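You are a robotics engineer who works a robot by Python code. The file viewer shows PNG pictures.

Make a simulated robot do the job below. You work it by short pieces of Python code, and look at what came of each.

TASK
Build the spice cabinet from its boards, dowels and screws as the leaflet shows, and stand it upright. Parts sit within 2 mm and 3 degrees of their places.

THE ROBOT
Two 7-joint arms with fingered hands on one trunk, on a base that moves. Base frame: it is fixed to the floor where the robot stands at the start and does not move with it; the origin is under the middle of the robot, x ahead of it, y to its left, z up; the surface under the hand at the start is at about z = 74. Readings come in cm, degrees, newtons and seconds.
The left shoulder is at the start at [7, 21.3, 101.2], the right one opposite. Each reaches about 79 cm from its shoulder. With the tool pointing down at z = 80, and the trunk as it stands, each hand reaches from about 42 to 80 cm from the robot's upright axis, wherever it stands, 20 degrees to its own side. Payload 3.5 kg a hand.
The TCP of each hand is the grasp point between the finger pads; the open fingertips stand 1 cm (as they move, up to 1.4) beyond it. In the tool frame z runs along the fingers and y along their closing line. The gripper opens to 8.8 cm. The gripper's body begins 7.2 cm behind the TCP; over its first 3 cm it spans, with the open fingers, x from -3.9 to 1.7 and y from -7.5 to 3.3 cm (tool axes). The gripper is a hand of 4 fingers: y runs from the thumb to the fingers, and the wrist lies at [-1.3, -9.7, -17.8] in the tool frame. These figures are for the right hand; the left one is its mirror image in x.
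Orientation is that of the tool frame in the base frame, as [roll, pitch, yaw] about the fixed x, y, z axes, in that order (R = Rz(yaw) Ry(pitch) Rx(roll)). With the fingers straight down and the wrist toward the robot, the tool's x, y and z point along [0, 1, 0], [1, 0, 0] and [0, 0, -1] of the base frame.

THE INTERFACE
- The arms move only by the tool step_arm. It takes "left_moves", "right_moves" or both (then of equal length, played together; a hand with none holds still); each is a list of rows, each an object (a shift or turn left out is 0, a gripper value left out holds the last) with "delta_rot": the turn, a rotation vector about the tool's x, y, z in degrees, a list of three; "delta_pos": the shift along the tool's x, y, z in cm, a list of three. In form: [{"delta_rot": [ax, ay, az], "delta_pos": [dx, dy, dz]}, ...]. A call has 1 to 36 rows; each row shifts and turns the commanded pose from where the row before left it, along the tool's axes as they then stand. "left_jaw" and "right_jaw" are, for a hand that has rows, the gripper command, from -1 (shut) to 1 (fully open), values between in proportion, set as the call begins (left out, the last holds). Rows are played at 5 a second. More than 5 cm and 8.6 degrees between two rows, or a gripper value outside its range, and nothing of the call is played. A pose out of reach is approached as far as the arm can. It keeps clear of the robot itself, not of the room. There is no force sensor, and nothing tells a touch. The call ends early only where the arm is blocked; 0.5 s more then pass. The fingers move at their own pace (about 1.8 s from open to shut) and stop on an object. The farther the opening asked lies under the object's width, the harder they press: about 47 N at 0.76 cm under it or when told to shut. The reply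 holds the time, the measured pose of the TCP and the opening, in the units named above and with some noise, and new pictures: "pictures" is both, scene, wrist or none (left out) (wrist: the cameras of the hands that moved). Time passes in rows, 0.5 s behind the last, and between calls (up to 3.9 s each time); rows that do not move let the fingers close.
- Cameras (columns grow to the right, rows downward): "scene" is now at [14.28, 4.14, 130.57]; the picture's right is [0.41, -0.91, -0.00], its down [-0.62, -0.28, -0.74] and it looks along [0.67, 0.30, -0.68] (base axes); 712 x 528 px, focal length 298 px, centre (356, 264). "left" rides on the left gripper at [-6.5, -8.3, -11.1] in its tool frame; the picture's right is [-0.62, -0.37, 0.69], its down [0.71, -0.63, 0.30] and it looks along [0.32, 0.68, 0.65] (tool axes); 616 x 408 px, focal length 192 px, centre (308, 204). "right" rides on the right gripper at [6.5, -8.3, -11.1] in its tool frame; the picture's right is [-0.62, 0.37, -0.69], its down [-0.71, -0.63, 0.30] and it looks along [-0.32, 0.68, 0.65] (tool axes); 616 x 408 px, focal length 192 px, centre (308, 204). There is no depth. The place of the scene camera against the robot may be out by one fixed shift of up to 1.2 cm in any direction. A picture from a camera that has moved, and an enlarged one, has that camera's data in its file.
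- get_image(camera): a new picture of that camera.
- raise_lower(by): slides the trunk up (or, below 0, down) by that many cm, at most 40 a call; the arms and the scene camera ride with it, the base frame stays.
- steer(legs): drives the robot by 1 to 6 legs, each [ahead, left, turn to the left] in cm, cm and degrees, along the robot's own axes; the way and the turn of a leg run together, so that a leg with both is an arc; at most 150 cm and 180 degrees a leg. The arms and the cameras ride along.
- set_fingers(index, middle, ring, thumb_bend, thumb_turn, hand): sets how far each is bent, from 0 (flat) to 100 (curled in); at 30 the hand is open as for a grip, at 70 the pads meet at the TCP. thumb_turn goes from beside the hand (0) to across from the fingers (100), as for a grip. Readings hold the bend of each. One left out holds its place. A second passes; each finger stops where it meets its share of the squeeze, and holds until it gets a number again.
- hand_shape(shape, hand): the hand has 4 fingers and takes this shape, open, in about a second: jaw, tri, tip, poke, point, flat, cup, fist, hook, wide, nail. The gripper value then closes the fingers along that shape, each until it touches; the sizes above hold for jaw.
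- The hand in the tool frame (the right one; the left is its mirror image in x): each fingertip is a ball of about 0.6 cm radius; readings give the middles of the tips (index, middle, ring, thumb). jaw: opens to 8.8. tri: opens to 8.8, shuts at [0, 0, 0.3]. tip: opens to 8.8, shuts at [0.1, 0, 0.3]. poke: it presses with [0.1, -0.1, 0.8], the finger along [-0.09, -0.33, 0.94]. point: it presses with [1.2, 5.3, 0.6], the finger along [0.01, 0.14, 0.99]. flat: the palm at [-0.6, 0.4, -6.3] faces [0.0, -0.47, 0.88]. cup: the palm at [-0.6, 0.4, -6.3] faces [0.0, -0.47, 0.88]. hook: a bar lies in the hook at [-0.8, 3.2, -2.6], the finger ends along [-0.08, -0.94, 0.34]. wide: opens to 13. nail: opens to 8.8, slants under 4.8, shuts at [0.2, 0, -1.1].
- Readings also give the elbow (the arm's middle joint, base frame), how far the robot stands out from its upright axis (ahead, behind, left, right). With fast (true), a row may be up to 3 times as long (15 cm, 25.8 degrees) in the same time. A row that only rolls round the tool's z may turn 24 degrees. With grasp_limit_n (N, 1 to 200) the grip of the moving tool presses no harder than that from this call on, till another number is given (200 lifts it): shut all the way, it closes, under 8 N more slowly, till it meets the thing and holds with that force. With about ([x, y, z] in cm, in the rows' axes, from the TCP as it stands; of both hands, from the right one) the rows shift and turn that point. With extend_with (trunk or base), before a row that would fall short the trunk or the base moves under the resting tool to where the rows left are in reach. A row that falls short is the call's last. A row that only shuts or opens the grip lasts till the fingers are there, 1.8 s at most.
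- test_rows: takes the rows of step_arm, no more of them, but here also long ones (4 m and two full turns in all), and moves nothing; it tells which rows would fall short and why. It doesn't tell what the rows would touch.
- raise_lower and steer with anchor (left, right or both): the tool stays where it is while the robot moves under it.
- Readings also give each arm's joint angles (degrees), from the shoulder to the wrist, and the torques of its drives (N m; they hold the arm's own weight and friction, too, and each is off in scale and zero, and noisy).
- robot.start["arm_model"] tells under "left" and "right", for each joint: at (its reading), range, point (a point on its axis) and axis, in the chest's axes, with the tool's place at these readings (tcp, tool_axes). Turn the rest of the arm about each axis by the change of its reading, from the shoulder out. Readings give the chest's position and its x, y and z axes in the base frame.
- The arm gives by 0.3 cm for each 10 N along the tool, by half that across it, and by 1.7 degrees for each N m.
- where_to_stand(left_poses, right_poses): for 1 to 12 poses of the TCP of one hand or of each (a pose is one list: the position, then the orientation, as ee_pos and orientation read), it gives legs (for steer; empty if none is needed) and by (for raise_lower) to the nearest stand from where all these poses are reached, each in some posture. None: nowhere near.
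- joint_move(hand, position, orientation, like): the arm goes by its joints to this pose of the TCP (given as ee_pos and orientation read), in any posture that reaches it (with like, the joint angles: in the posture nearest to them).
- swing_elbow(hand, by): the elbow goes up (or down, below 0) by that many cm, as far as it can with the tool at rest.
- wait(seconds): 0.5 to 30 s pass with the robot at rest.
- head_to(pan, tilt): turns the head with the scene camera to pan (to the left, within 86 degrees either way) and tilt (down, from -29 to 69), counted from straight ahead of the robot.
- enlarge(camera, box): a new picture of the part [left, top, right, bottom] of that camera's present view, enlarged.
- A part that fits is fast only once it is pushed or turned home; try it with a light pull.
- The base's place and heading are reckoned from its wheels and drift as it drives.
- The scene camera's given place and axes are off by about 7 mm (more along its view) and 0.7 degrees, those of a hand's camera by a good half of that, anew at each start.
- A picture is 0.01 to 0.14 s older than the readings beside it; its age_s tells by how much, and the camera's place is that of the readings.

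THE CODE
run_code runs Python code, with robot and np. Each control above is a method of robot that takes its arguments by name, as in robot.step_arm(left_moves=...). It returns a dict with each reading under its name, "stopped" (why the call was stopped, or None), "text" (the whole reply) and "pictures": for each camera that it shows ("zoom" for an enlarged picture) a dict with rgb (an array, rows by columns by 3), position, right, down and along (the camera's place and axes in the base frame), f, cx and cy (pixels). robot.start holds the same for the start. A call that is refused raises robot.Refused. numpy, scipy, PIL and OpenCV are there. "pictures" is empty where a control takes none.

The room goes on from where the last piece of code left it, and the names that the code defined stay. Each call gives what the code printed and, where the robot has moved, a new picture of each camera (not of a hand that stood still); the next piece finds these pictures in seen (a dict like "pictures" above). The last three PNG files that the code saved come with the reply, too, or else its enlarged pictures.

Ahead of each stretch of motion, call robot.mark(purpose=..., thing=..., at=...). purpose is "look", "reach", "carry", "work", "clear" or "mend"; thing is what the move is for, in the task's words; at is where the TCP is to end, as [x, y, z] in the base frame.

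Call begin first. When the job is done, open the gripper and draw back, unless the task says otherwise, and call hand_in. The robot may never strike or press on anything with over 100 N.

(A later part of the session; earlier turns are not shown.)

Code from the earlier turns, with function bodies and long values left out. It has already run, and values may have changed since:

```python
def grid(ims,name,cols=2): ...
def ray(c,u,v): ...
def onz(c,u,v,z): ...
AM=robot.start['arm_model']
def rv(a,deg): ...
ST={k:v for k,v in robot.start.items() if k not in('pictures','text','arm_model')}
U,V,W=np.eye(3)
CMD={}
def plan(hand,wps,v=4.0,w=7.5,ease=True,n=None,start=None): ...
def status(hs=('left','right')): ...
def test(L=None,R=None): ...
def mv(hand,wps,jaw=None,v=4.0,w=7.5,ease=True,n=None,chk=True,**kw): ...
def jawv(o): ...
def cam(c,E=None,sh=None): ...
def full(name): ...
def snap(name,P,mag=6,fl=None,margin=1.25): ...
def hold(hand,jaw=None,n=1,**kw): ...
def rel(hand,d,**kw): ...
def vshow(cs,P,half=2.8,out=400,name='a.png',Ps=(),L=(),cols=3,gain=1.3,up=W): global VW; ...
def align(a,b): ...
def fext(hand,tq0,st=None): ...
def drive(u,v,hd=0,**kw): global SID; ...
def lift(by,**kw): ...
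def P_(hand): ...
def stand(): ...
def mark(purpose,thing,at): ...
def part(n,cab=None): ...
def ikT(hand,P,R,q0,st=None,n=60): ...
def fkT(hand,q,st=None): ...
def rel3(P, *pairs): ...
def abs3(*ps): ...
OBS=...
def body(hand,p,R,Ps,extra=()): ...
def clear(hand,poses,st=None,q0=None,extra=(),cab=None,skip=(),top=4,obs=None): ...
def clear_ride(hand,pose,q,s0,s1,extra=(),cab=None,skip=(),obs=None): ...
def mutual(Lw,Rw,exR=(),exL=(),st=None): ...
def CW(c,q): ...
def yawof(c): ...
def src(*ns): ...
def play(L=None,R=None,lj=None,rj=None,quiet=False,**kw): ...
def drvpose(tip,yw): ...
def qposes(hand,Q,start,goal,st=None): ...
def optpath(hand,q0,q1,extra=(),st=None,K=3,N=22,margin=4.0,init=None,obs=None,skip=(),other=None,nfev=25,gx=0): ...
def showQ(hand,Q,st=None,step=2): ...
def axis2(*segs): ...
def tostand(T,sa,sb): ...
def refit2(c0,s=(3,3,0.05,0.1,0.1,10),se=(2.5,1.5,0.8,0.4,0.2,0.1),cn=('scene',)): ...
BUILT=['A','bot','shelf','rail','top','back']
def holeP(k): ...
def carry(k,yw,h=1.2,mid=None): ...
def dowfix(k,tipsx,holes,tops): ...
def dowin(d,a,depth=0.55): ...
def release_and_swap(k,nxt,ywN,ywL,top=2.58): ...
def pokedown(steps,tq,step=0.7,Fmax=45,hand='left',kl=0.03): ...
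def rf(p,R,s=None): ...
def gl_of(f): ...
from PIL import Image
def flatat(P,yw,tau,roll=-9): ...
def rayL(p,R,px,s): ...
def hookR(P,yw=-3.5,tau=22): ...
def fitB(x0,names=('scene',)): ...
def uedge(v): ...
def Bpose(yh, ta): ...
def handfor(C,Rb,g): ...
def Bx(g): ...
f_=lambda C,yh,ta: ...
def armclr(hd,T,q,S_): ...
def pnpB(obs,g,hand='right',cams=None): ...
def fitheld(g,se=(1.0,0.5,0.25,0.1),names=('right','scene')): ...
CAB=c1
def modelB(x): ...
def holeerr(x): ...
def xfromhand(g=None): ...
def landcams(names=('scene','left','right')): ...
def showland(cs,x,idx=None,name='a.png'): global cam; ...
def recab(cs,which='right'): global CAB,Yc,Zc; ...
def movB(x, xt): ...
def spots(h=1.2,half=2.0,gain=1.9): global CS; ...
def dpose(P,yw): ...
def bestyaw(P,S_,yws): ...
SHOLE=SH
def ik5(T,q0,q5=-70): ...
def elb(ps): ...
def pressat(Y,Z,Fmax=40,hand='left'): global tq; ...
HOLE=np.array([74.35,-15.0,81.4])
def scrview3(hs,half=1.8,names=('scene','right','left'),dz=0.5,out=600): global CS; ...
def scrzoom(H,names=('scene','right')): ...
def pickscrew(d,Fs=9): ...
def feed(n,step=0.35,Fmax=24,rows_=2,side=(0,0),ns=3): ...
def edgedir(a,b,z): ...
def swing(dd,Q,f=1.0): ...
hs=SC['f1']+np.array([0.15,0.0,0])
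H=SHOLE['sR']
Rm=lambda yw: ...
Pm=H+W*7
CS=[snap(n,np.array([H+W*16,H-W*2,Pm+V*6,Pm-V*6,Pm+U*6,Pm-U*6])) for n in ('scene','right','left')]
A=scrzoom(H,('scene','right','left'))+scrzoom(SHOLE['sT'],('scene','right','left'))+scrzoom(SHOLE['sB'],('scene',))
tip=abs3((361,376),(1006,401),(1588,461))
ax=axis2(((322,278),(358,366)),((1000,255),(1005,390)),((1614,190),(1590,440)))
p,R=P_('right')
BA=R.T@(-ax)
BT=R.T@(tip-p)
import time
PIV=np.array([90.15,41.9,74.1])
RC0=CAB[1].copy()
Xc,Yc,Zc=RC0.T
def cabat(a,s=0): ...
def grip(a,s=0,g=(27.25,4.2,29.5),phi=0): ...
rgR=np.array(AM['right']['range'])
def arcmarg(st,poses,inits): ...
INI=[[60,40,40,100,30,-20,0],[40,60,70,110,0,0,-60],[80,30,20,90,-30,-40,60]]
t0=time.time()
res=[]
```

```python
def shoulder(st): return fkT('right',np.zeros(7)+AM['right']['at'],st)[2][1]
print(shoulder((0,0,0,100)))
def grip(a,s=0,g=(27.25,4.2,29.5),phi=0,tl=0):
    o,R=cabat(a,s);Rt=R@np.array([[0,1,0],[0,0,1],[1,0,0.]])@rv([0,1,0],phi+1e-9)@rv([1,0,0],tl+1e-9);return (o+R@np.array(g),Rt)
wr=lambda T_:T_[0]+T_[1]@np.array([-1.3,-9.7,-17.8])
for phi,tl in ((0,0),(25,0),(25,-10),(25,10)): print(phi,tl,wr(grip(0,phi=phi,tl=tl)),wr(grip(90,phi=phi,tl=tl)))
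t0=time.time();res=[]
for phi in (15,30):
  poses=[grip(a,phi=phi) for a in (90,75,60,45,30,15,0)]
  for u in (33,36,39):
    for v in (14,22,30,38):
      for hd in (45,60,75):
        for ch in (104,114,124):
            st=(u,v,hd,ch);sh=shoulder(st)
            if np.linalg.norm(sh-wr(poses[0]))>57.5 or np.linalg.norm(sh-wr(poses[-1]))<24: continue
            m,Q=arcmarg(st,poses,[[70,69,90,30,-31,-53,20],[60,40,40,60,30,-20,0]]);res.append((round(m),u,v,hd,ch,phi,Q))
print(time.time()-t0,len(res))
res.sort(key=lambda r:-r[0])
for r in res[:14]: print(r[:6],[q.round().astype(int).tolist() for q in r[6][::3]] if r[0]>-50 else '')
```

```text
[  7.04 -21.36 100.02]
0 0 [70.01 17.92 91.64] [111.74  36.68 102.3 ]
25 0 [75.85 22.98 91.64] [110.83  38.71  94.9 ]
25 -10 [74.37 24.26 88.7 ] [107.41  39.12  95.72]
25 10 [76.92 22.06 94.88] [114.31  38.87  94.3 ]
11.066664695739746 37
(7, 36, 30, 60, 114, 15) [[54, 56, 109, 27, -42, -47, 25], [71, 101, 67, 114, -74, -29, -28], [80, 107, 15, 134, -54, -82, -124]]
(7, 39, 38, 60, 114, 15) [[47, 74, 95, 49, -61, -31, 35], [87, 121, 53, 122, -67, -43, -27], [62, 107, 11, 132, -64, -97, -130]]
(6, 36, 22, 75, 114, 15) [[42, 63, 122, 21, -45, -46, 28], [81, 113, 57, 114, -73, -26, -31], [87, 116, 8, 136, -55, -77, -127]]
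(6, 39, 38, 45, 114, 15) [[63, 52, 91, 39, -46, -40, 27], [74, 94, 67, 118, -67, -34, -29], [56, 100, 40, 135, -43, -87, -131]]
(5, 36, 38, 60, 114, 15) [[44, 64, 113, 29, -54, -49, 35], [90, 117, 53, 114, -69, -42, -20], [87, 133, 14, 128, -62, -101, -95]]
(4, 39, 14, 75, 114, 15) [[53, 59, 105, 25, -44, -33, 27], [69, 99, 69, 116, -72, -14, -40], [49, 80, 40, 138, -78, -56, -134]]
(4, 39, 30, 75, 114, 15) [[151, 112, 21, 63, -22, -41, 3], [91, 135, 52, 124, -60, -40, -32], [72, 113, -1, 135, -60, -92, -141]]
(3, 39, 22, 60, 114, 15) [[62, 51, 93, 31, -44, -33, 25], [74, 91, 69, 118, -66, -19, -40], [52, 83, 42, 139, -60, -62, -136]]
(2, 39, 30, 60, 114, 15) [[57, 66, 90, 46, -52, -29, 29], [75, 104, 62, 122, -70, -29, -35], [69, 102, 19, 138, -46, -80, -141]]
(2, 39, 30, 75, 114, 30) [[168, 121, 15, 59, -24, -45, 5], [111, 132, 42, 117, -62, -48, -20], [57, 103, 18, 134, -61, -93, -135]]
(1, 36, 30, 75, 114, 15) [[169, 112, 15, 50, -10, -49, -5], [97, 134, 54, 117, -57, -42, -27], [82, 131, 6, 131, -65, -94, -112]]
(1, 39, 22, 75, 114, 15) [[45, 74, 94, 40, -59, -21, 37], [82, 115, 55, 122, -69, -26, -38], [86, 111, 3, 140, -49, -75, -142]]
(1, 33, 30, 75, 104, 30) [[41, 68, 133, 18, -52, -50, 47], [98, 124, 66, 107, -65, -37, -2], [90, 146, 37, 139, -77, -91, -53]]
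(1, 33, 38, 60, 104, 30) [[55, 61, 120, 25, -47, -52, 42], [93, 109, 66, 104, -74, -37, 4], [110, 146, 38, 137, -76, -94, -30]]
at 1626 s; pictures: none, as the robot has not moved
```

```python
k=cam(full('scene'))
bl=onz(k,357,315,74.6);br=onz(k,485,315,74.6);print(bl,br)
ev=(bl-br)/np.linalg.norm(bl-br)
for px,b in (((357.5,223.5),bl),):
    o_,d_=ray(k,*px);t=((b-o_)@ev)/(d_@ev);print('top-left',o_+t*d_)
t0=time.time()
r1=[];r2=[];phi=-10
P1=[grip(a,phi=phi) for a in (52,35,18,0)];P1.append((P1[-1][0]-P1[-1][1][:,2]*8,P1[-1][1]))
P2=[grip(a,phi=phi) for a in (48,62,76,90)];P2.append((P2[-1][0]-P2[-1][1][:,2]*7,P2[-1][1]))
IN1=[[70,69,60,90,-31,-33,-20],[60,30,20,80,0,-20,-40]]
for u in (12,20,28):
  for v in (-4,8,20,32):
    for hd in (25,45,65):
      for ch in (105,120):
        st=(u,v,hd,ch);sh=shoulder(st)
        if np.linalg.norm(sh-wr(P1[0]))>57 or np.linalg.norm(sh-wr(P1[-1]))<30: continue
        m,Q=arcmarg(st,P1,IN1);r1.append((round(m),st,Q))
for u in (33,38):
  for v in (14,24,34,44):
    for hd in (35,50,65,80):
      for ch in (105,120):
        st=(u,v,hd,ch);sh=shoulder(st)
        if np.linalg.norm(sh-wr(P2[-1]))>57.5 : continue
        m,Q=arcmarg(st,P2,IN1);r2.append((round(m),st,Q))
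print(time.time()-t0)
for rr in (r1,r2):
    rr.sort(key=lambda r:-r[0]);print(len(rr))
    for r in rr[:10]: print(r[:2],[r[2][i].round().astype(int).tolist() for i in (0,3,4)] if r[0]>-50 else '')
```

```text
[100.06  28.41  74.6 ] [104.7  -13.48  74.6 ]
top-left [ 92.09  27.53 118.94]
9.532618284225464
22
(20, (28, 20, 25, 120)) [[80, 25, 76, 54, -38, -21, -27], [48, 45, 71, 104, -63, -44, -110], [39, 57, 81, 105, -64, -55, -103]]
(17, (20, 32, 45, 105)) [[104, 73, 74, 70, -23, -34, -20], [101, 113, 38, 127, -59, -56, -85], [112, 127, 40, 117, -60, -69, -64]]
(16, (28, 8, 45, 120)) [[82, 39, 73, 59, -39, -10, -28], [42, 48, 78, 104, -67, -34, -118], [31, 60, 86, 109, -68, -44, -115]]
(13, (20, 20, 45, 105)) [[108, 50, 52, 54, -41, -21, -3], [93, 81, 39, 126, -71, -34, -98], [105, 100, 32, 123, -66, -48, -86]]
(12, (20, 8, 65, 105)) [[104, 71, 73, 61, -19, -21, -24], [89, 92, 43, 127, -72, -26, -105], [98, 113, 39, 128, -61, -41, -97]]
(11, (28, 20, 65, 120)) [[89, 95, 62, 95, -44, -15, -35], [124, 122, -15, 121, -60, -63, -122], [111, 136, 2, 115, -66, -77, -102]]
(10, (20, 20, 65, 105)) [[107, 91, 80, 77, -9, -28, -31], [95, 125, 41, 133, -56, -48, -98], [94, 137, 44, 126, -65, -61, -78]]
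(10, (28, -4, 65, 120)) [[81, 51, 72, 54, -40, -5, -25], [36, 51, 89, 98, -73, -26, -117], [20, 62, 99, 107, -74, -35, -117]]
(6, (20, 20, 65, 120)) [[82, 83, 64, 65, -55, -22, -16], [129, 126, -3, 108, -64, -64, -100], [124, 141, 15, 101, -65, -79, -81]]
(6, (28, 32, 25, 120)) [[82, 46, 73, 72, -41, -25, -28], [38, 64, 76, 109, -69, -60, -103], [8, 68, 111, 102, -78, -72, -81]]
18
(22, (38, 44, 50, 120)) [[80, 121, 61, 122, -46, -37, -45], [73, 70, 68, 47, -41, -42, 14], [58, 67, 95, 28, -35, -63, 12]]
(19, (38, 14, 65, 105)) [[108, 99, 80, 125, -10, 12, -42], [98, 58, 73, 40, 0, -31, 1], [101, 64, 71, 39, 0, -39, 1]]
(19, (38, 14, 80, 120)) [[86, 118, 57, 125, -49, -4, -58], [62, 70, 70, 27, -44, -27, 29], [45, 74, 99, 24, -39, -41, 21]]
(18, (38, 34, 50, 120)) [[84, 106, 60, 126, -43, -19, -54], [76, 58, 69, 44, -33, -36, 10], [69, 59, 81, 30, -32, -51, 12]]
(17, (38, 44, 50, 105)) [[99, 130, 92, 127, -10, -31, -28], [98, 81, 84, 64, 13, -43, -13], [105, 78, 79, 47, 20, -57, -19]]
(16, (38, 24, 65, 120)) [[84, 112, 58, 128, -46, -11, -58], [75, 68, 64, 44, -37, -28, 16], [66, 70, 75, 33, -41, -40, 21]]
(16, (38, 34, 65, 120)) [[75, 128, 58, 128, -53, -28, -50], [74, 81, 61, 53, -44, -32, 16], [43, 77, 95, 30, -53, -48, 28]]
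(14, (38, 14, 80, 105)) [[100, 126, 92, 130, -6, 5, -39], [101, 86, 82, 54, 13, -29, -12], [109, 89, 83, 46, 25, -37, -22]]
(14, (38, 24, 80, 120)) [[73, 133, 55, 128, -59, -19, -52], [70, 84, 48, 41, -59, -19, 34], [12, 77, 124, 18, -59, -45, 37]]
(13, (38, 34, 50, 105)) [[106, 113, 85, 131, -7, -11, -34], [100, 67, 75, 60, 3, -35, -4], [103, 69, 73, 50, 4, -47, -5]]
at 1626 s; pictures: none, as the robot has not moved
```

```python
o_,d_=ray(k,494,223.5);t=((br-o_)@ev)/(d_@ev);tr=o_+t*d_;print('tr',tr,'tl',bl+tr-br)
t0=time.time();r3=[]
PB=[drvpose([HOLE[0],HOLE[1],z],-25) for z in (84,79,74.8)]
IN2=[[68,100,68,115,15,-11,-50],[110,60,20,90,20,10,-20]]
for u in (16,22,28):
  for v in (4,12,20):
    for hd in (5,15,25,35):
      for ch in (112,120,127):
        st=(u,v,hd,ch);sh=shoulder(st)
        if np.linalg.norm(sh-wr(P1[0]))>57 : continue
        m2,Q2=arcmarg(st,PB,IN2[:1])
        if m2<8: continue
        m,Q=arcmarg(st,P1,IN1[:1]);r3.append((round(min(m,m2)),round(m),round(m2),st,Q,Q2))
print(time.time()-t0)
r3.sort(key=lambda r:-r[0]);print(len(r3))
for r in r3[:10]: print(r[:4],[r[4][i].round().astype(int).tolist() for i in (0,3)] if r[0]>-50 else '',r[5][0].round().astype(int).tolist())
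```

```text
tr [121.18 -11.65  99.54] tl [116.54  30.23  99.54]
1.2453930377960205
2
(10, 11, 10, (22, 20, 35, 120)) [[78, 33, 80, 41, -40, -30, -20], [39, 55, 83, 99, -69, -48, -100]] [46, 123, 122, 134, 68, 35, -13]
(8, 11, 8, (22, 20, 35, 112)) [[89, 38, 76, 50, -33, -26, -19], [60, 63, 69, 114, -67, -38, -102]] [36, 137, 139, 134, 65, 18, -13]
at 1626 s; pictures: none, as the robot has not moved
```

```python
OBS['leaf']=(np.array([100.,-14,74]),np.eye(3),np.array([21.,44.5,26]))
r4=[]
for u in (8,14,20,26):
  for v in (12,20,28):
    for hd in (15,28,40):
      for ch in (127,):
        st=(u,v,hd,ch)
        m2,Q2=arcmarg(st,PB,IN2+[[46,123,122,134,68,35,-13]]);r4.append((round(m2),st,Q2))
r4.sort(key=lambda r:-r[0])
for r in r4[:22]: print(r[:2],r[2][0].round().astype(int).tolist() if r[0]>-50 else '')
print(ST['stands out'],P_('left')[0],ST['left_elbow'],OBS['bench'])
```

```text
(46, (8, 28, 15, 127)) [124, 53, 18, 81, 36, 19, -27]
(40, (8, 20, 15, 127)) [121, 43, 22, 86, 44, 22, -13]
(37, (14, 28, 40, 127)) [133, 40, -69, 106, -22, 28, 4]
(36, (8, 28, 40, 127)) [60, 111, 95, 91, 39, 28, -50]
(35, (8, 28, 28, 127)) [70, 93, 100, 87, 49, 36, -55]
(35, (14, 20, 15, 127)) [129, 50, 19, 103, 49, 31, -8]
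(35, (14, 28, 28, 127)) [65, 103, 100, 103, 49, 38, -48]
(33, (8, 12, 15, 127)) [118, 31, 26, 87, 51, 20, 0]
(33, (14, 28, 15, 127)) [137, 64, 14, 98, 41, 30, -30]
(31, (8, 12, 28, 127)) [131, 51, 14, 98, 53, 28, -1]
(31, (8, 20, 40, 127)) [139, 38, -48, 103, 4, 21, 8]
(30, (14, 20, 40, 127)) [58, 114, 100, 114, 53, 42, -31]
(29, (14, 12, 15, 127)) [124, 33, 22, 104, 55, 26, 11]
(28, (20, 28, 28, 127)) [73, 113, 91, 116, 49, 42, -46]
(27, (8, 20, 28, 127)) [143, 66, 6, 95, 48, 30, -22]
(27, (14, 12, 28, 127)) [139, 50, 6, 114, 57, 33, 10]
(27, (20, 28, 40, 127)) [131, 40, -77, 117, -36, 36, -5]
(26, (20, 20, 15, 127)) [137, 53, 13, 118, 54, 38, -1]
(24, (20, 12, 15, 127)) [129, 29, 17, 120, 57, 31, 25]
(24, (20, 28, 15, 127)) [85, 90, 87, 110, 60, 45, -42]
(23, (8, 12, 40, 127)) [147, 45, -26, 107, 33, 25, 8]
(22, (14, 12, 40, 127)) [144, 34, -35, 122, 24, 31, 19]
[51.2, 26.5, 43.4, 31.7] [ 64.    56.6  109.45] [18.66, 73.75, 143.65] (array([-70.,  77.,  66.]), array([[1., 0., 0.],
       [0., 1., 0.],
       [0., 0., 1.]]), array([116.,  73.,   5.]))
at 1626 s; pictures: none, as the robot has not moved
```

```python
OBS.pop('green',None)
mark('carry','powered screwdriver',drvpose(HOLE+W*2,-27)[0])
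drive(16,22,30)
status()
T=drvpose(HOLE+W*2.2,-27);o=np.array([-.5,0,-.7]);Rm=lambda yw:drvpose(hs,yw)[1]
wps=[(np.array([54,31,123.5]),Rm(128)),(np.array([66,13,120.]),Rm(75)),(np.array([75,-4,110.]),Rm(15)),(T[0]-o+W*3+V*1.5,Rm(-20)),(T[0]-o,T[1])]
ps=plan('right',wps,3.5,7.8);ex=[(BT,0.5,'bit'),(BT*0.5,2.5,'drv')];print(len(ps))
clear('right',ps+[drvpose(HOLE-W*6.7,-27)],extra=ex,top=6);mutual([P_('left')],ps,exR=ex)
test(R=ps+[drvpose(HOLE-W*6,-27)])
```

```text
stand [ 15.71  21.99  29.71 127.1 ] None
left at [ 47.72  60.   109.43] dev [-0.21  0.55 -0.17] rot [0.1 0.1 0.3] open 0.0 q [132, 19, -16, 99, -66, -29, -66]
right at [ 40.87  43.02 121.47] dev [-0.06  0.34 -0.55] rot [-0.1  0.2 -0.1] open 2.17 q [126, 15, 81, 101, 41, -59, -115]
28
right ikerr 0.0 [(-0.8, 'block', 'drv', 28), (0.1, 'table', 'bit', 28), (2.5, 'blue', 'hand', 28), (3.6, 'B', 'bit', 7), (5.1, 'top', 'bit', 7), (6.2, 'back', 'bit', 3)] q [78, 94, 70, 105, 40, 51, -37]
mutual (13.8, 'hand', 'drv', 0)
test: every row is in reach
at 1628 s; pictures: scene, right, left
```

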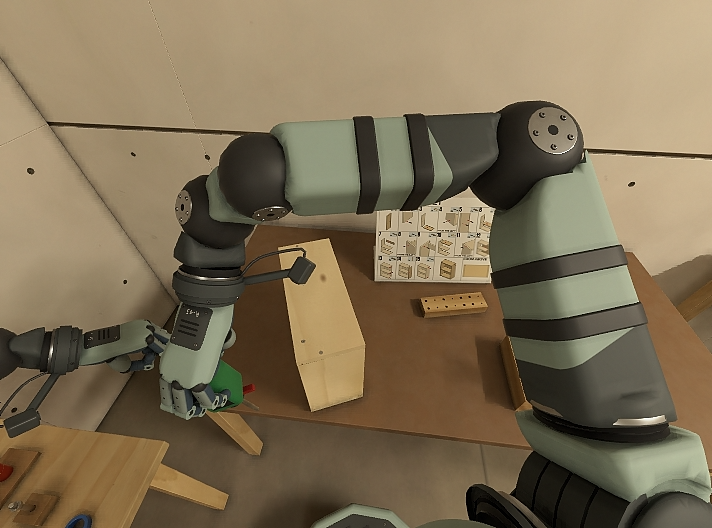

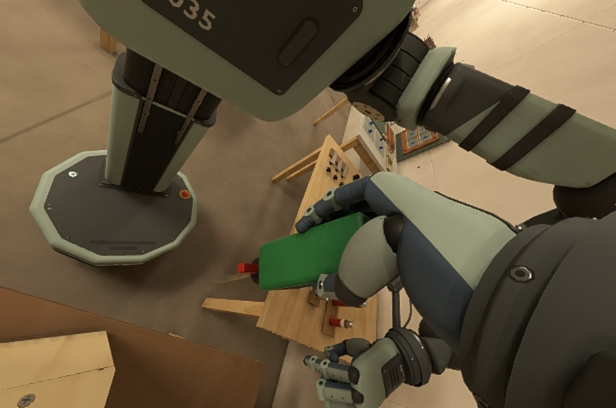

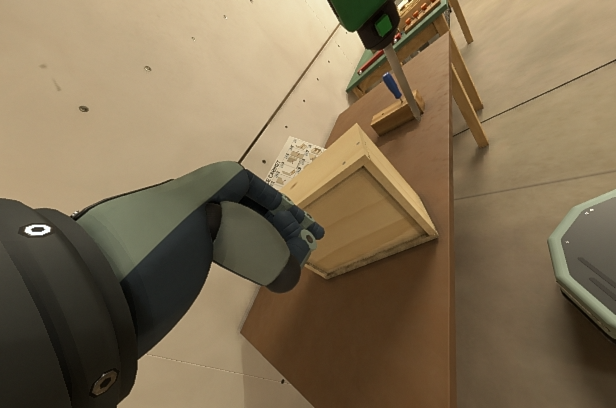

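```python
Pb=CW(CAB,(12.5,13.5,17));cb=snap('left',np.array([CW(CAB,(x,14,z)) for x in (-1.5,26.5) for z in (0,34)]));Image.fromarray(cb['rgb']).save('b.png')
play(R=ps)
print(ST['right_fingertips'])
scrview3(HOLE,half=4,dz=2.0,names=('scene','right'),out=700)
```

```text
right at [ 75.74 -12.06 100.53] dev [-0.08  0.31 -0.72] rot [0.  0.1 0. ] open 2.07 q [118, 102, 59, 111, 71, 51, -35]
[[0.56, 0.81, 0.13], [-0.56, 2.01, 0.24], [-2.01, 2.87, -0.02], [-2.89, -2.24, -0.62]]
at 1635 s; pictures: scene, right, b.png, a.png
```

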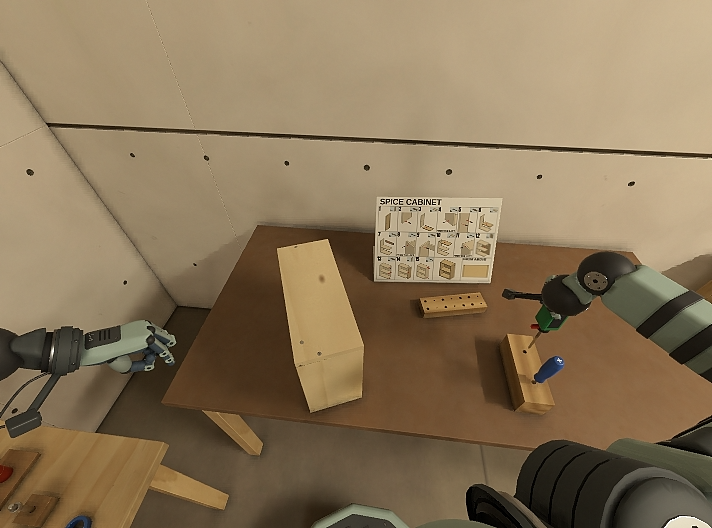

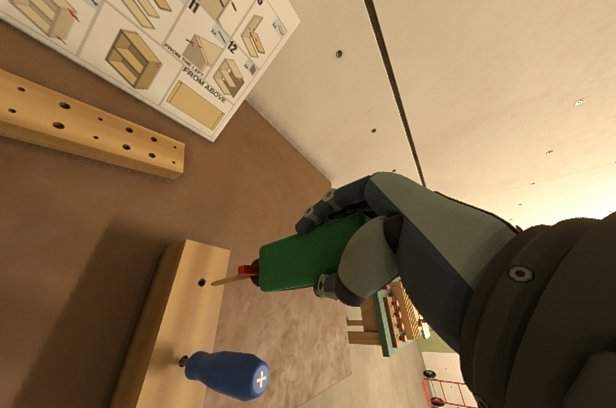

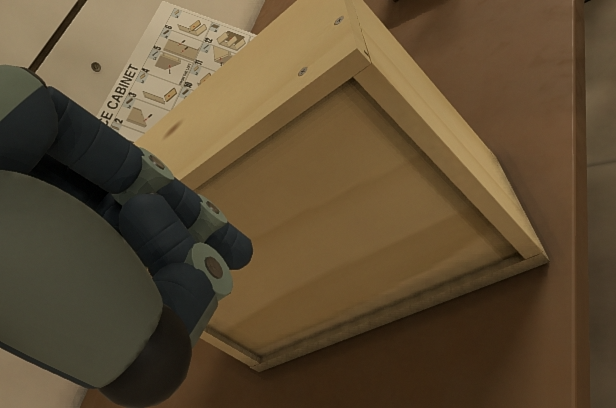

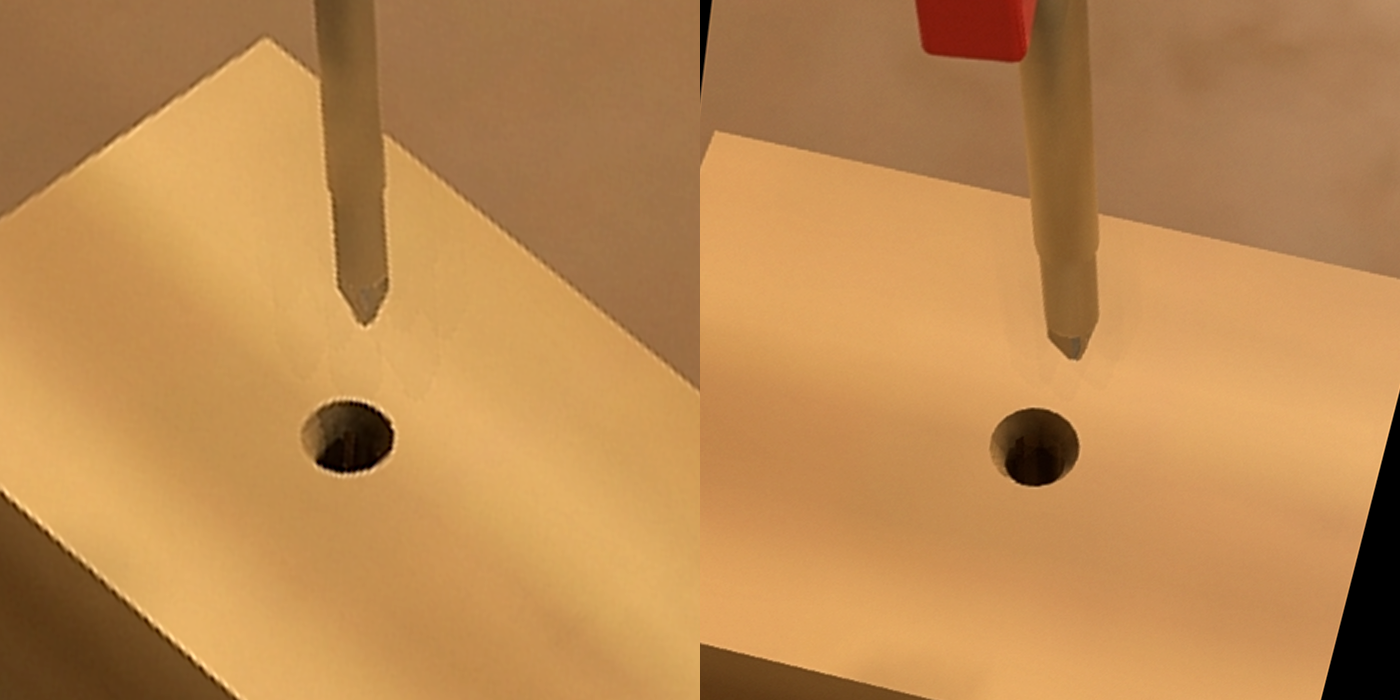

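```python
tip=abs3((365,325),(1077,359));ax=axis2(((345,0),(363,285)),((1056,70),(1074,330)))
p,R=P_('right');BA=R.T@(-ax);BT=R.T@(tip-p);print(BA,BT)
d=rel3(HOLE+W*1,((365,325),(348,436)),((1077,359),(1034,447)))
Q=align(ax,W)
mv('right',[swing(np.array([d[0],d[1],d[2]*0.4]),Q),swing(d+W*0.3,Q)],v=0.9,w=3,quiet=True)
scrview3(HOLE,half=3,dz=1.5,names=('scene','right'),out=600)
```

```text
abs (array([ 73.91, -14.69,  84.27]), array([0.19, 0.19]))
axis [0.04 0.02 1.  ]
[ 0.1  -0.18  0.98] [-0.97 -3.05 16.27]
rel [ 0.61 -0.28 -2.79] res [ 0.01 -0.01 -0.    0.01]
at 1636 s; pictures: scene, right, a.png
```

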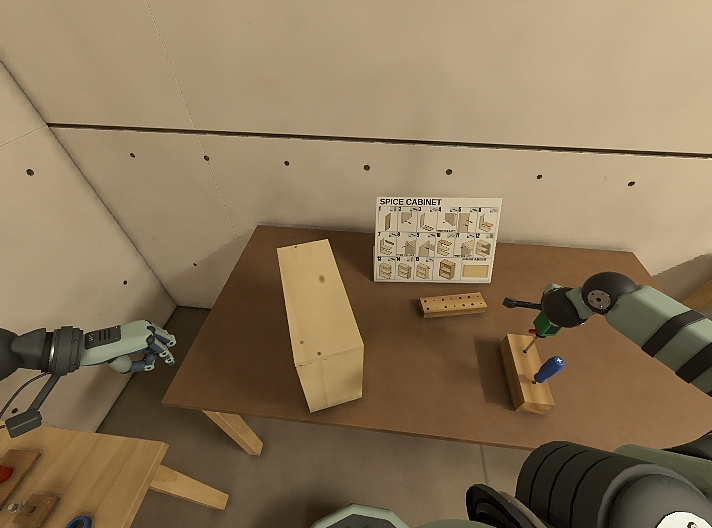

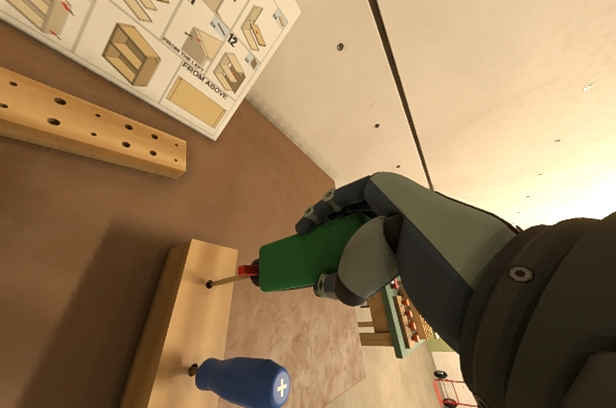

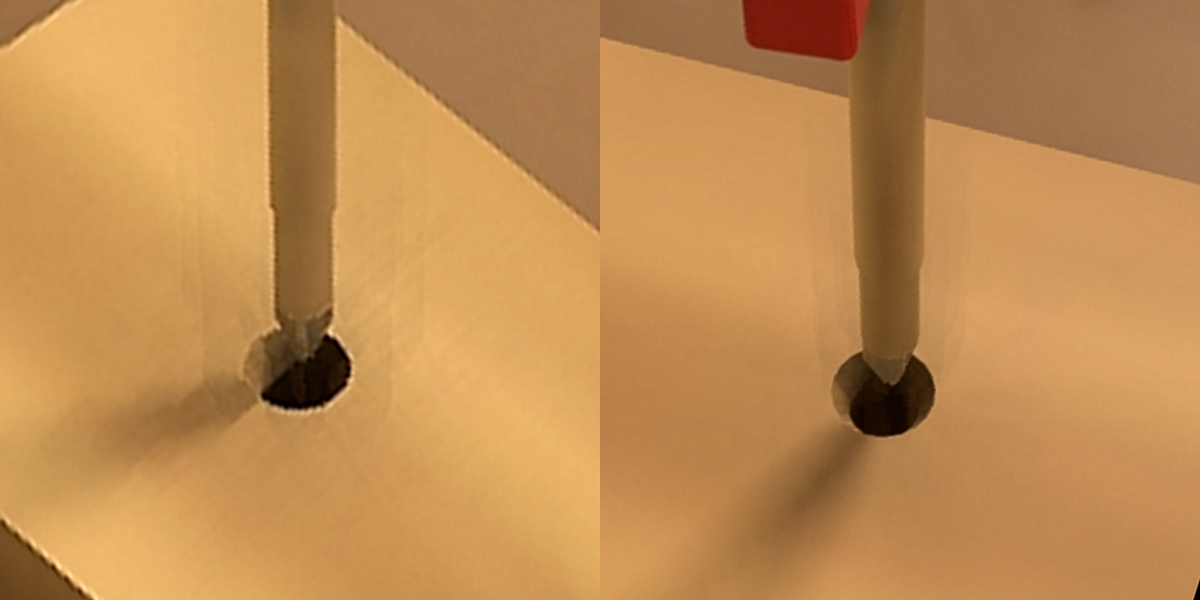

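```python
d=rel3(HOLE,((304,357),(298,369)),((890,384),(884,393)))
zs=P_('right')[0][2]+d[2];c=CMD['right'][0];xy0=P_('right')[0][:2]+d[:2]
mv('right',[c+np.array([d[0],d[1],-0.3]),c+np.array([d[0],d[1],-2])],v=0.7,quiet=True)
tq=np.array(ST['right_joint torques'])
e_=xy0-P_('right')[0][:2]
rel('right',np.r_[e_,-3.9],v=1.2,quiet=True);print(zs-P_('right')[0][2],fext('right',tq),xy0-P_('right')[0][:2])
for i in range(6):
    F=fext('right',tq);sd=np.clip(F[:2]*0.04,-0.12,0.12)
    rel('right',np.r_[sd,-0.35],n=1,quiet=True);F=fext('right',tq);dep=zs-P_('right')[0][2];print(round(dep,2),F)
    if (F[2]>4.5 and dep>6.3) or F[2]>9: break
P=HOLE+W*8
CS=[snap(n,np.array([P-W*10,P+W*12,P+V*8,P-V*8,P+U*8,P-U*8])) for n in ('scene','right')]
vshow(CS,P,half=10,out=700);print(ST['right_fingertips'])
```

```text
rel [ 0.06  0.01 -0.22] res [ 0.01 -0.01 -0.    0.01]
5.716255983985306 [0.13 1.74 2.42] [-0.12  0.17]
6.19 [-1.    1.16  1.62]
6.39 [-0.06  1.01  1.63]
6.53 [-1.64  0.44  8.88]
[[0.56, 0.81, 0.13], [-0.64, 1.88, 0.35], [-2.01, 2.87, -0.02], [-2.92, -2.28, -0.47]]
at 1641 s; pictures: scene, right, a.png
```

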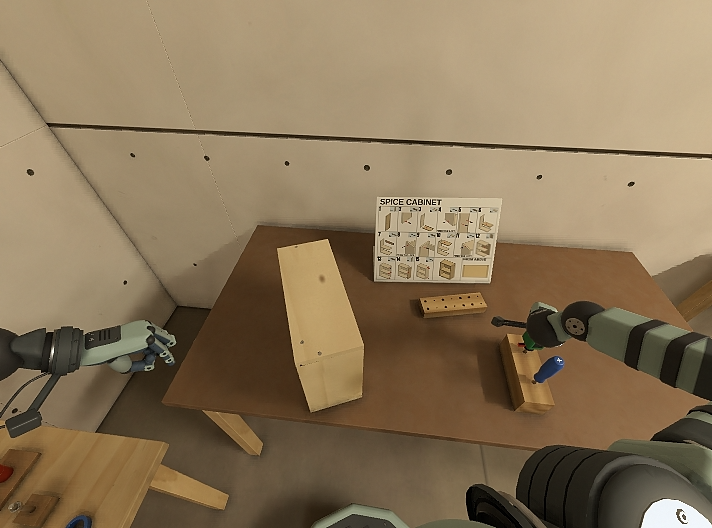

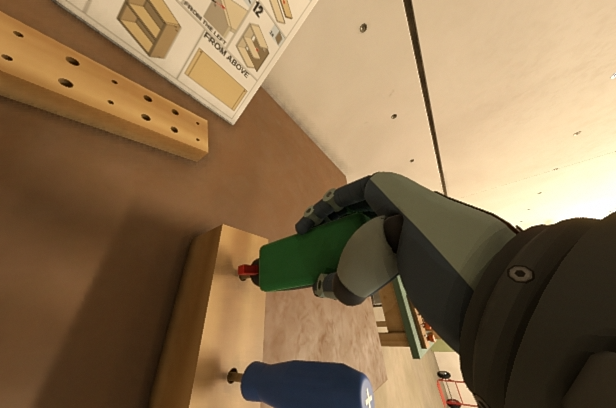

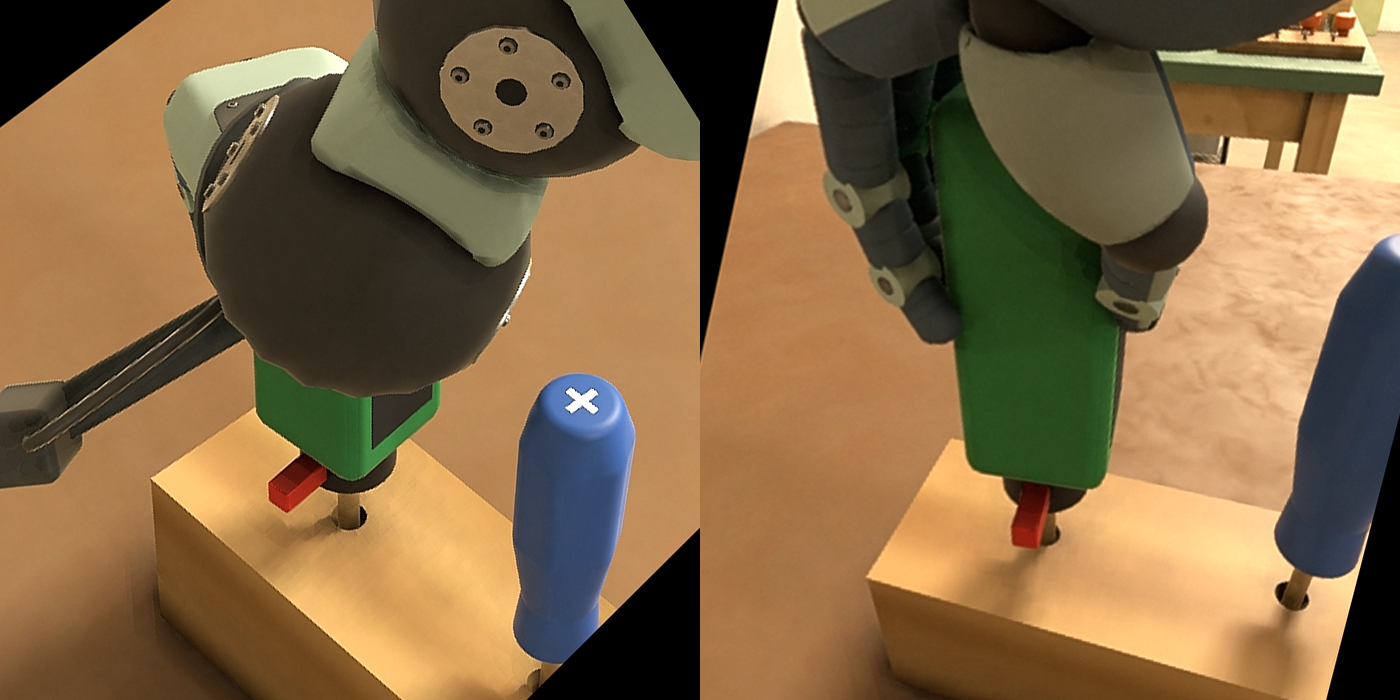

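```python
c,Rc=CMD['right'];mark('clear','powered screwdriver',c+W*10)
hold('right',jawv(8.3),n=5,quiet=True);print(ST['right_fingertips'])
yv=Rc[:,1]*[1,1,0]
mv('right',[c+W*1.0+yv*0.5,c+W*5+yv*0.6,c+W*10+yv*0.6],v=1.8,quiet=True)
print(ST['right_fingertips'])
CS=[snap(n,np.array([P-W*10,P+W*14,P+V*8,P-V*8,P+U*8,P-U*8])) for n in ('scene','right')]
vshow(CS,P,half=11,out=700)
c_=refit2(CAB);print(yawof(c_),CAB[0],yawof(CAB))
```

```text
[[0.49, 4.72, 0.29], [-0.92, 4.63, 0.3], [-2.23, 4.9, 0.03], [-0.1, -4.81, 0.22]]
[[0.49, 4.72, 0.29], [-0.92, 4.63, 0.3], [-2.34, 4.89, 0.01], [-0.1, -4.81, 0.22]]
fit [90.06 41.67 75.75  0.13  0.02 -0.04] n 337 inl 305 edges 15 sd [0.02 0.03 0.03 0.04 0.04 0.05] shift 
yaw -65.83
[90.06 41.67 75.67]
-65.83066350507984 [90.15 41.9  75.67] -65.78772461370167
at 1646 s; pictures: scene, right, a.png
```

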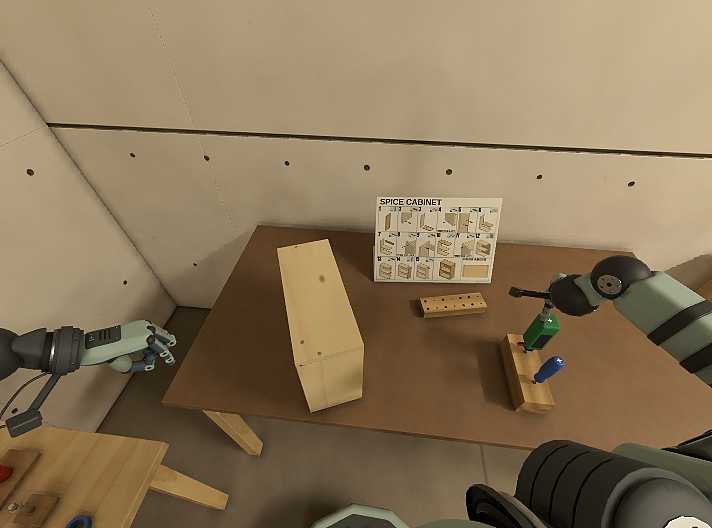

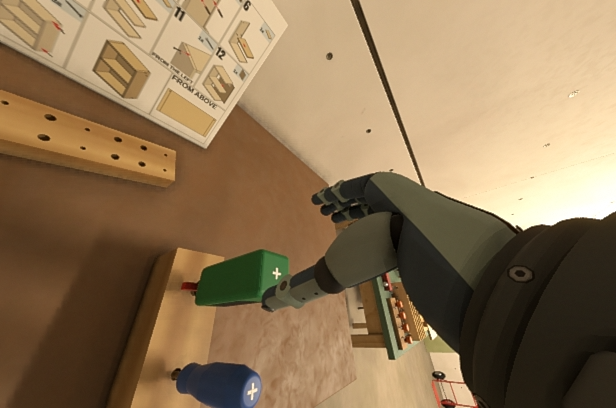

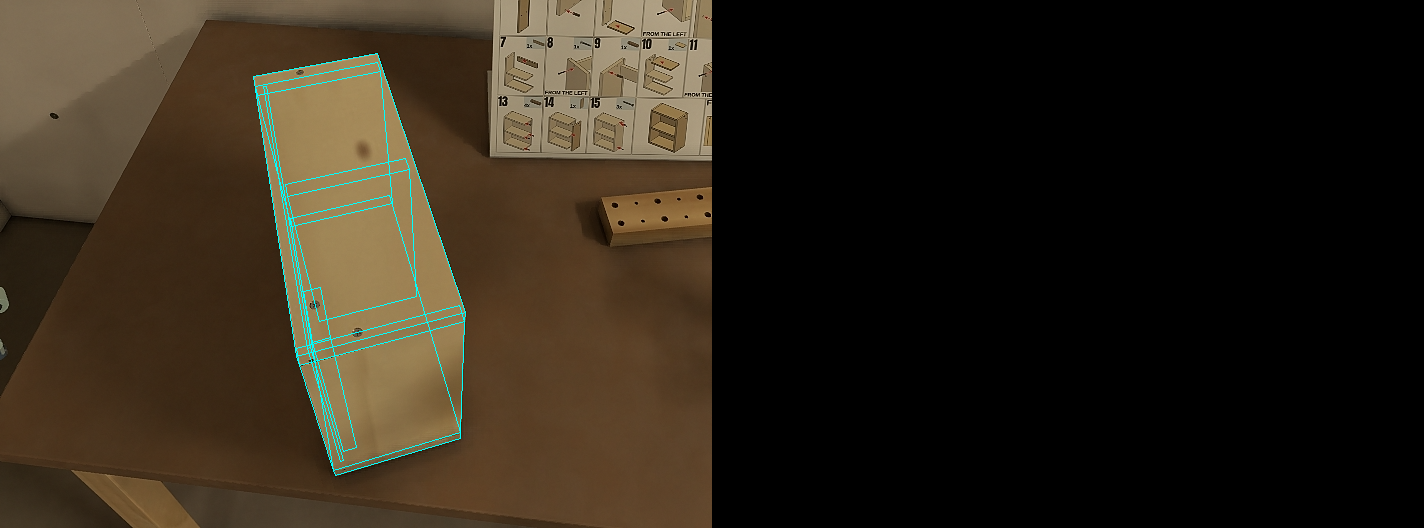

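```python
CAB=c_;PIV=np.r_[CAB[0][:2],74.1];RC0=CAB[1].copy();Xc,Yc,Zc=RC0.T
OBS['green']=(np.array([71.8,-17.6,81.]),np.eye(3),np.array([5.2,5.2,15.6]))
phi=-14;G=(27.25,4.0,29.2)
gp=lambda a:grip(a,g=G,phi=phi)
back=lambda T_,d:(T_[0]-T_[1][:,2]*d,T_[1])
P1=[gp(a) for a in (50,35,18,0)]+[back(gp(0),8)];P2=[gp(a) for a in (48,62,76,90)]+[back(gp(90),6.5)]
t0=time.time();r1=[];r2=[]
for ch in (112,120):
  for u in (24,28,32):
    for v in (14,22,30):
      for hd in (15,25,35,45):
        st=(u,v,hd,ch);sh=shoulder(st)
        if np.linalg.norm(sh-wr(P1[0]))>57 or np.linalg.norm(sh-wr(P1[-1]))<28: continue
        m,Q=arcmarg(st,P1,[[80,25,76,54,-38,-21,-27]]);r1.append((round(m),st,Q))
  for u in (37,):
    for v in (20,27,34,41):
      for hd in (40,47,54,61):
        st=(u,v,hd,ch);sh=shoulder(st)
        if np.linalg.norm(sh-wr(P2[-1]))>58.3 : continue
        m,Q=arcmarg(st,P2,[[84,106,60,126,-43,-19,-54]]);r2.append((round(m),st,Q))
print(time.time()-t0)
for rr in (r1,r2):
    rr.sort(key=lambda r:-r[0]);print(len(rr))
    for r in rr[:12]: print(r[:2],[r[2][i].round().astype(int).tolist() for i in (0,3,4)] if r[0]>-50 else '')
```

```text
13.39161467552185
60
(24, (32, 14, 15, 112)) [[92, 7, 74, 54, -28, -11, -26], [65, 27, 62, 112, -60, -22, -117], [64, 43, 62, 120, -58, -32, -116]]
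(23, (28, 22, 15, 112)) [[92, 17, 73, 56, -31, -18, -24], [66, 42, 62, 115, -61, -33, -109], [62, 57, 66, 117, -60, -45, -103]]
(23, (32, 22, 15, 120)) [[84, 20, 70, 67, -37, -12, -33], [52, 38, 63, 107, -61, -42, -117], [47, 53, 69, 110, -60, -53, -112]]
(22, (28, 14, 25, 112)) [[92, 21, 72, 57, -30, -12, -25], [64, 40, 64, 114, -62, -25, -115], [61, 56, 66, 120, -60, -35, -113]]
(22, (28, 22, 15, 120)) [[81, 14, 74, 50, -36, -22, -29], [51, 38, 68, 100, -62, -44, -108], [45, 51, 77, 103, -61, -55, -102]]
(22, (32, 14, 15, 120)) [[81, 4, 74, 48, -33, -15, -32], [53, 24, 65, 97, -62, -34, -115], [50, 39, 67, 105, -59, -43, -115]]
(21, (32, 14, 25, 120)) [[85, 23, 70, 66, -37, -5, -34], [49, 35, 67, 105, -63, -34, -122], [44, 50, 70, 112, -61, -44, -120]]
(20, (28, 22, 25, 112)) [[95, 36, 69, 73, -32, -12, -27], [63, 55, 61, 123, -62, -34, -115], [58, 70, 64, 124, -63, -47, -108]]
(20, (28, 14, 25, 120)) [[82, 18, 73, 50, -36, -15, -30], [50, 35, 70, 99, -64, -36, -113], [44, 50, 76, 105, -62, -46, -111]]
(20, (32, 22, 25, 120)) [[87, 37, 67, 81, -39, -7, -37], [47, 49, 64, 114, -63, -43, -123], [38, 63, 72, 116, -64, -55, -116]]
(19, (32, 14, 35, 120)) [[87, 40, 68, 80, -38, 0, -38], [43, 45, 70, 112, -65, -35, -128], [35, 60, 74, 117, -64, -46, -125]]
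(18, (24, 14, 35, 112)) [[93, 34, 71, 58, -31, -14, -24], [62, 54, 67, 115, -66, -28, -112], [54, 68, 72, 119, -66, -39, -107]]
17
(21, (37, 41, 47, 120)) [[83, 114, 64, 123, -39, -28, -51], [76, 62, 71, 44, -28, -43, 4], [70, 60, 84, 27, -24, -60, 3]]
(20, (37, 41, 54, 120)) [[77, 124, 63, 124, -45, -32, -48], [74, 74, 71, 50, -31, -42, 5], [62, 71, 87, 32, -34, -58, 11]]
(18, (37, 41, 40, 112)) [[92, 108, 79, 126, -21, -21, -42], [89, 55, 76, 47, -6, -44, -6], [88, 54, 77, 31, -6, -59, -4]]
(18, (37, 27, 54, 120)) [[87, 101, 61, 126, -41, -8, -58], [76, 53, 71, 35, -25, -36, 7], [74, 56, 78, 28, -24, -47, 6]]
(17, (37, 34, 54, 120)) [[82, 114, 63, 127, -40, -20, -55], [77, 65, 69, 47, -27, -37, 5], [71, 66, 77, 34, -30, -50, 9]]
(16, (37, 41, 47, 112)) [[87, 120, 81, 128, -24, -24, -41], [89, 69, 79, 56, -1, -42, -10], [90, 69, 77, 43, -2, -55, -9]]
(16, (37, 27, 61, 120)) [[84, 113, 62, 128, -42, -11, -58], [77, 67, 68, 45, -28, -33, 8], [72, 69, 74, 35, -32, -44, 12]]
(16, (37, 34, 61, 120)) [[76, 124, 63, 128, -46, -23, -53], [75, 77, 69, 52, -31, -36, 6], [64, 76, 80, 36, -39, -48, 15]]
(15, (37, 20, 61, 112)) [[93, 105, 77, 129, -23, 5, -50], [89, 61, 74, 44, -6, -32, -2], [92, 65, 72, 40, -6, -41, -1]]
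(15, (37, 34, 47, 112)) [[92, 108, 78, 129, -21, -12, -46], [90, 59, 75, 50, -5, -38, -5], [91, 60, 74, 40, -6, -49, -4]]
(15, (37, 41, 54, 112)) [[79, 132, 81, 128, -32, -28, -39], [83, 82, 87, 62, 3, -42, -14], [89, 81, 83, 48, 6, -55, -15]]
(15, (37, 41, 61, 120)) [[72, 132, 60, 123, -55, -35, -45], [70, 83, 67, 50, -42, -40, 13], [41, 77, 105, 28, -45, -60, 20]]
at 1646 s; pictures: none, as the robot has not moved
```

```python
S1=(32,23,28,120);S2=(37,31,52,120)
m,Q1=arcmarg(S1,P1,[[80,25,76,54,-38,-21,-27]]);print(m,[q.round().astype(int).tolist() for q in Q1])
m,Q2=arcmarg(S2,P2,[Q1[0],[84,106,60,126,-43,-19,-54]]);print(m,[q.round().astype(int).tolist() for q in Q2])
pre=back(gp(0),10);qpre,_=ikT('right',*pre,Q1[-1],S1)
s0=stand();preN=tostand(pre,S1,s0);print(preN[0])
q0=np.array(ST['right_joint angles']);print(q0)
Qp=optpath('right',q0,qpre,other=body('left',*P_('left'),None)[:2]);showQ('right',Qp,step=3)
ps=qposes('right',Qp,CMD['right'],(preN[0]+W*0.7,preN[1]))
ps=plan('right',ps,4.2,7.8);print(len(ps));clear('right',ps);test(R=ps)
clear_ride('right',preN,qpre,s0,S1[:3]+(s0[3],));clear('right',[pre],st=S1,q0=qpre,top=6)
```

```text
16.960176084994643 [[87, 44, 66, 86, -39, -6, -39], [82, 53, 63, 108, -52, -6, -66], [66, 57, 62, 121, -62, -21, -98], [44, 54, 65, 116, -64, -45, -124], [33, 67, 74, 117, -67, -57, -116]]
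17.80283175632279 [[86, 106, 62, 126, -39, -13, -56], [90, 94, 67, 107, -27, -13, -36], [90, 79, 65, 82, -23, -20, -17], [77, 57, 70, 40, -26, -37, 6], [73, 58, 77, 30, -26, -49, 6]]
[ 47.24  23.45 108.72]
[117.9 105.   61.2 110.6  67.5  50.7 -39.7]
cost 16.1 [[92, 119, 70, 128, 18, 30, -70], [62, 116, 64, 130, -34, -5, -87], [35, 94, 69, 126, -67, -33, -101]]
[ 76. -13. 101.] x [ 0.47  0.88 -0.1 ] z [ 0.12 -0.17 -0.98] el [ 43. -20. 124.] [118, 105, 61, 111, 68, 51, -40]
[ 74.  -7. 101.] x [0.21 0.97 0.1 ] z [ 0.24  0.05 -0.97] el [ 38. -22. 124.] [103, 115, 68, 122, 39, 40, -58]
[ 72.  -1. 104.] x [-0.09  0.96  0.26] z [ 0.33  0.27 -0.9 ] el [ 35. -23. 127.] [88, 120, 70, 129, 10, 25, -73]
[ 69.   4. 105.] x [-0.4   0.83  0.38] z [ 0.33  0.52 -0.79] el [ 36. -22. 130.] [71, 119, 65, 130, -20, 5, -83]
[ 64.   9. 106.] x [-0.68  0.62  0.4 ] z [ 0.28  0.72 -0.63] el [ 40. -21. 131.] [54, 111, 63, 129, -46, -14, -91]
[ 59.  15. 108.] x [-0.87  0.34  0.35] z [ 0.18  0.88 -0.43] el [ 46. -20. 128.] [39, 97, 67, 127, -65, -29, -99]
[ 53.  20. 108.] x [-0.98  0.05  0.22] z [-0.    0.98 -0.22] el [ 49. -17. 122.] [28, 83, 76, 123, -69, -45, -106]
[ 47.  23. 109.] x [-0.98 -0.21  0.  ] z [-0.21  0.98  0.  ] el [ 50. -14. 115.] [21, 70, 87, 117, -64, -61, -114]
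21
right ikerr 0.0 [(3.9, 'green', 'tcp', 0), (9.8, 'blue', 'tcp', 0), (10.9, 'B', 'hand', 19), (11.7, 'top', 'hand', 19)] q [151, 120, -22, 121, -19, -66, -129]
test: every row is in reach
right ride [(6.8, 'B', 'tcp', 9), (7.9, 'top', 'hand', 8), (10.0, 'green', 'fore', 13), (11.8, 'blue', 'fore', 13)]
right ikerr 0.0 [(4.7, 'B', 'tcp', 0), (4.8, 'top', 'tcp', 0), (4.9, 'green', 'fore', 0), (5.6, 'blue', 'fore', 0), (12.6, 'table', 'wrist', 0), (13.7, 'block', 'fore', 0)] q [20, 70, 88, 117, -64, -61, -114]
at 1646 s; pictures: scene
```

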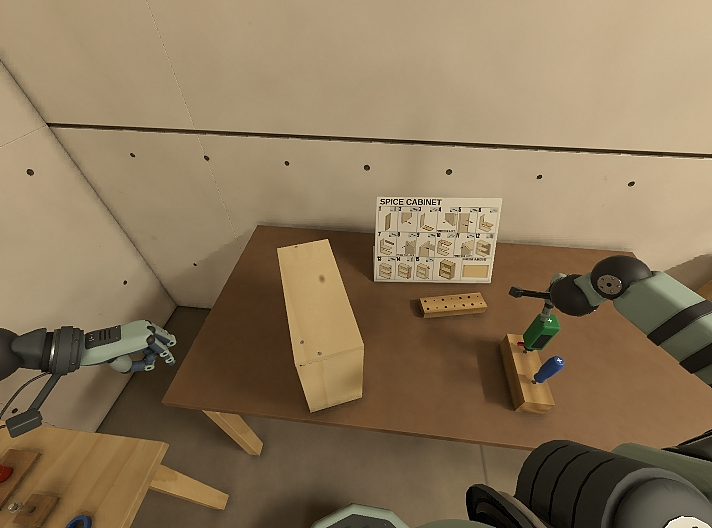

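```python
n=len(ps);ps=[(p_+W*2.0*np.sin(np.pi*min(1,(i+1)/(n*0.6)))*((i+1)<n*0.6),R_) for i,(p_,R_) in enumerate(ps)]
ps=plan('right',ps,4.3,7.9);assert test(R=ps)
mark('reach','spice cabinet',gp(0)[0])
play(R=ps,rj=jawv(6.0))
q=np.array(ST['right_joint angles']);print(fkT('right',q)[2][3])
clear_ride('right',P_('right'),q,stand(),S1)
clear_ride('left',P_('left'),np.array(ST['left_joint angles']),stand(),S1)
```

```text
test: every row is in reach
right at [ 47.22  23.63 108.98] dev [-0.02  0.19 -0.44] rot [-0.   0.4 -0.1] open 5.89 q [147, 129, -9, 121, -1, -66, -135]
[ 36.75 -16.7  109.86]
right ride [(3.3, 'B', 'tcp', 10), (4.0, 'top', 'tcp', 10), (5.2, 'blue', 'fore', 13), (9.6, 'green', 'fore', 13)]
left ride [(11.2, 'B', 'hand', 13), (12.3, 'back', 'hand', 13), (13.0, 'shelf', 'hand', 13), (16.3, 'bot', 'hand', 13)]
at 1650 s; pictures: scene, right
```

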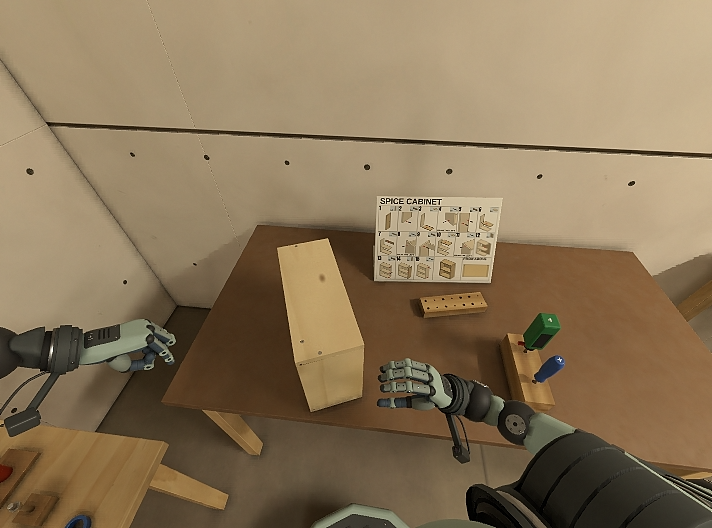

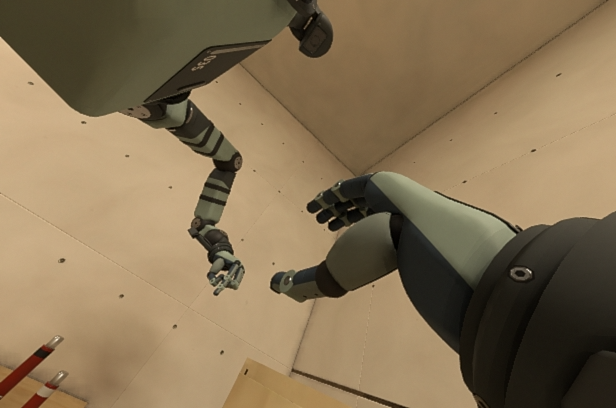

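```python
drive(*S1[:3]);lift(S1[3]-stand()[3])
status()
q=np.array(ST['right_joint angles']);print(fkT('right',q)[2][3]);clear('right',[P_('right')],top=5)
c_=refit2(CAB);print(yawof(c_),CAB[0],yawof(CAB))
```

```text
stand [ 32.    22.92  27.91 127.19] None
stand [ 32.    22.92  27.91 120.18] None
left at [ 65.03  59.85 102.25] dev [-0.34  0.49 -0.34] rot [0.2 0.1 0.3] open 0.0 q [131, 19, -16, 99, -66, -29, -66]
right at [ 63.42  23.87 101.75] dev [-0.14  0.48 -0.66] rot [ 0.   0.4 -0.2] open 5.89 q [147, 129, -10, 121, 0, -66, -136]
[ 51.92 -16.29 102.68]
right ikerr 0.0 [(4.3, 'B', 'tcp', 0), (4.5, 'top', 'tcp', 0), (4.8, 'blue', 'fore', 0), (9.3, 'green', 'fore', 0), (12.2, 'block', 'fore', 0)] q [149, 126, -16, 120, -8, -66, -133]
fit [89.97 41.65 75.75  0.2   0.07  0.02] n 372 inl 285 edges 15 sd [0.01 0.03 0.04 0.04 0.03 0.05] shift 
yaw -65.81
[89.97 41.65 75.67]
-65.81015057575723 [90.06 41.67 75.67] -65.83066350507984
at 1654 s; pictures: scene, right, left, a.png
```

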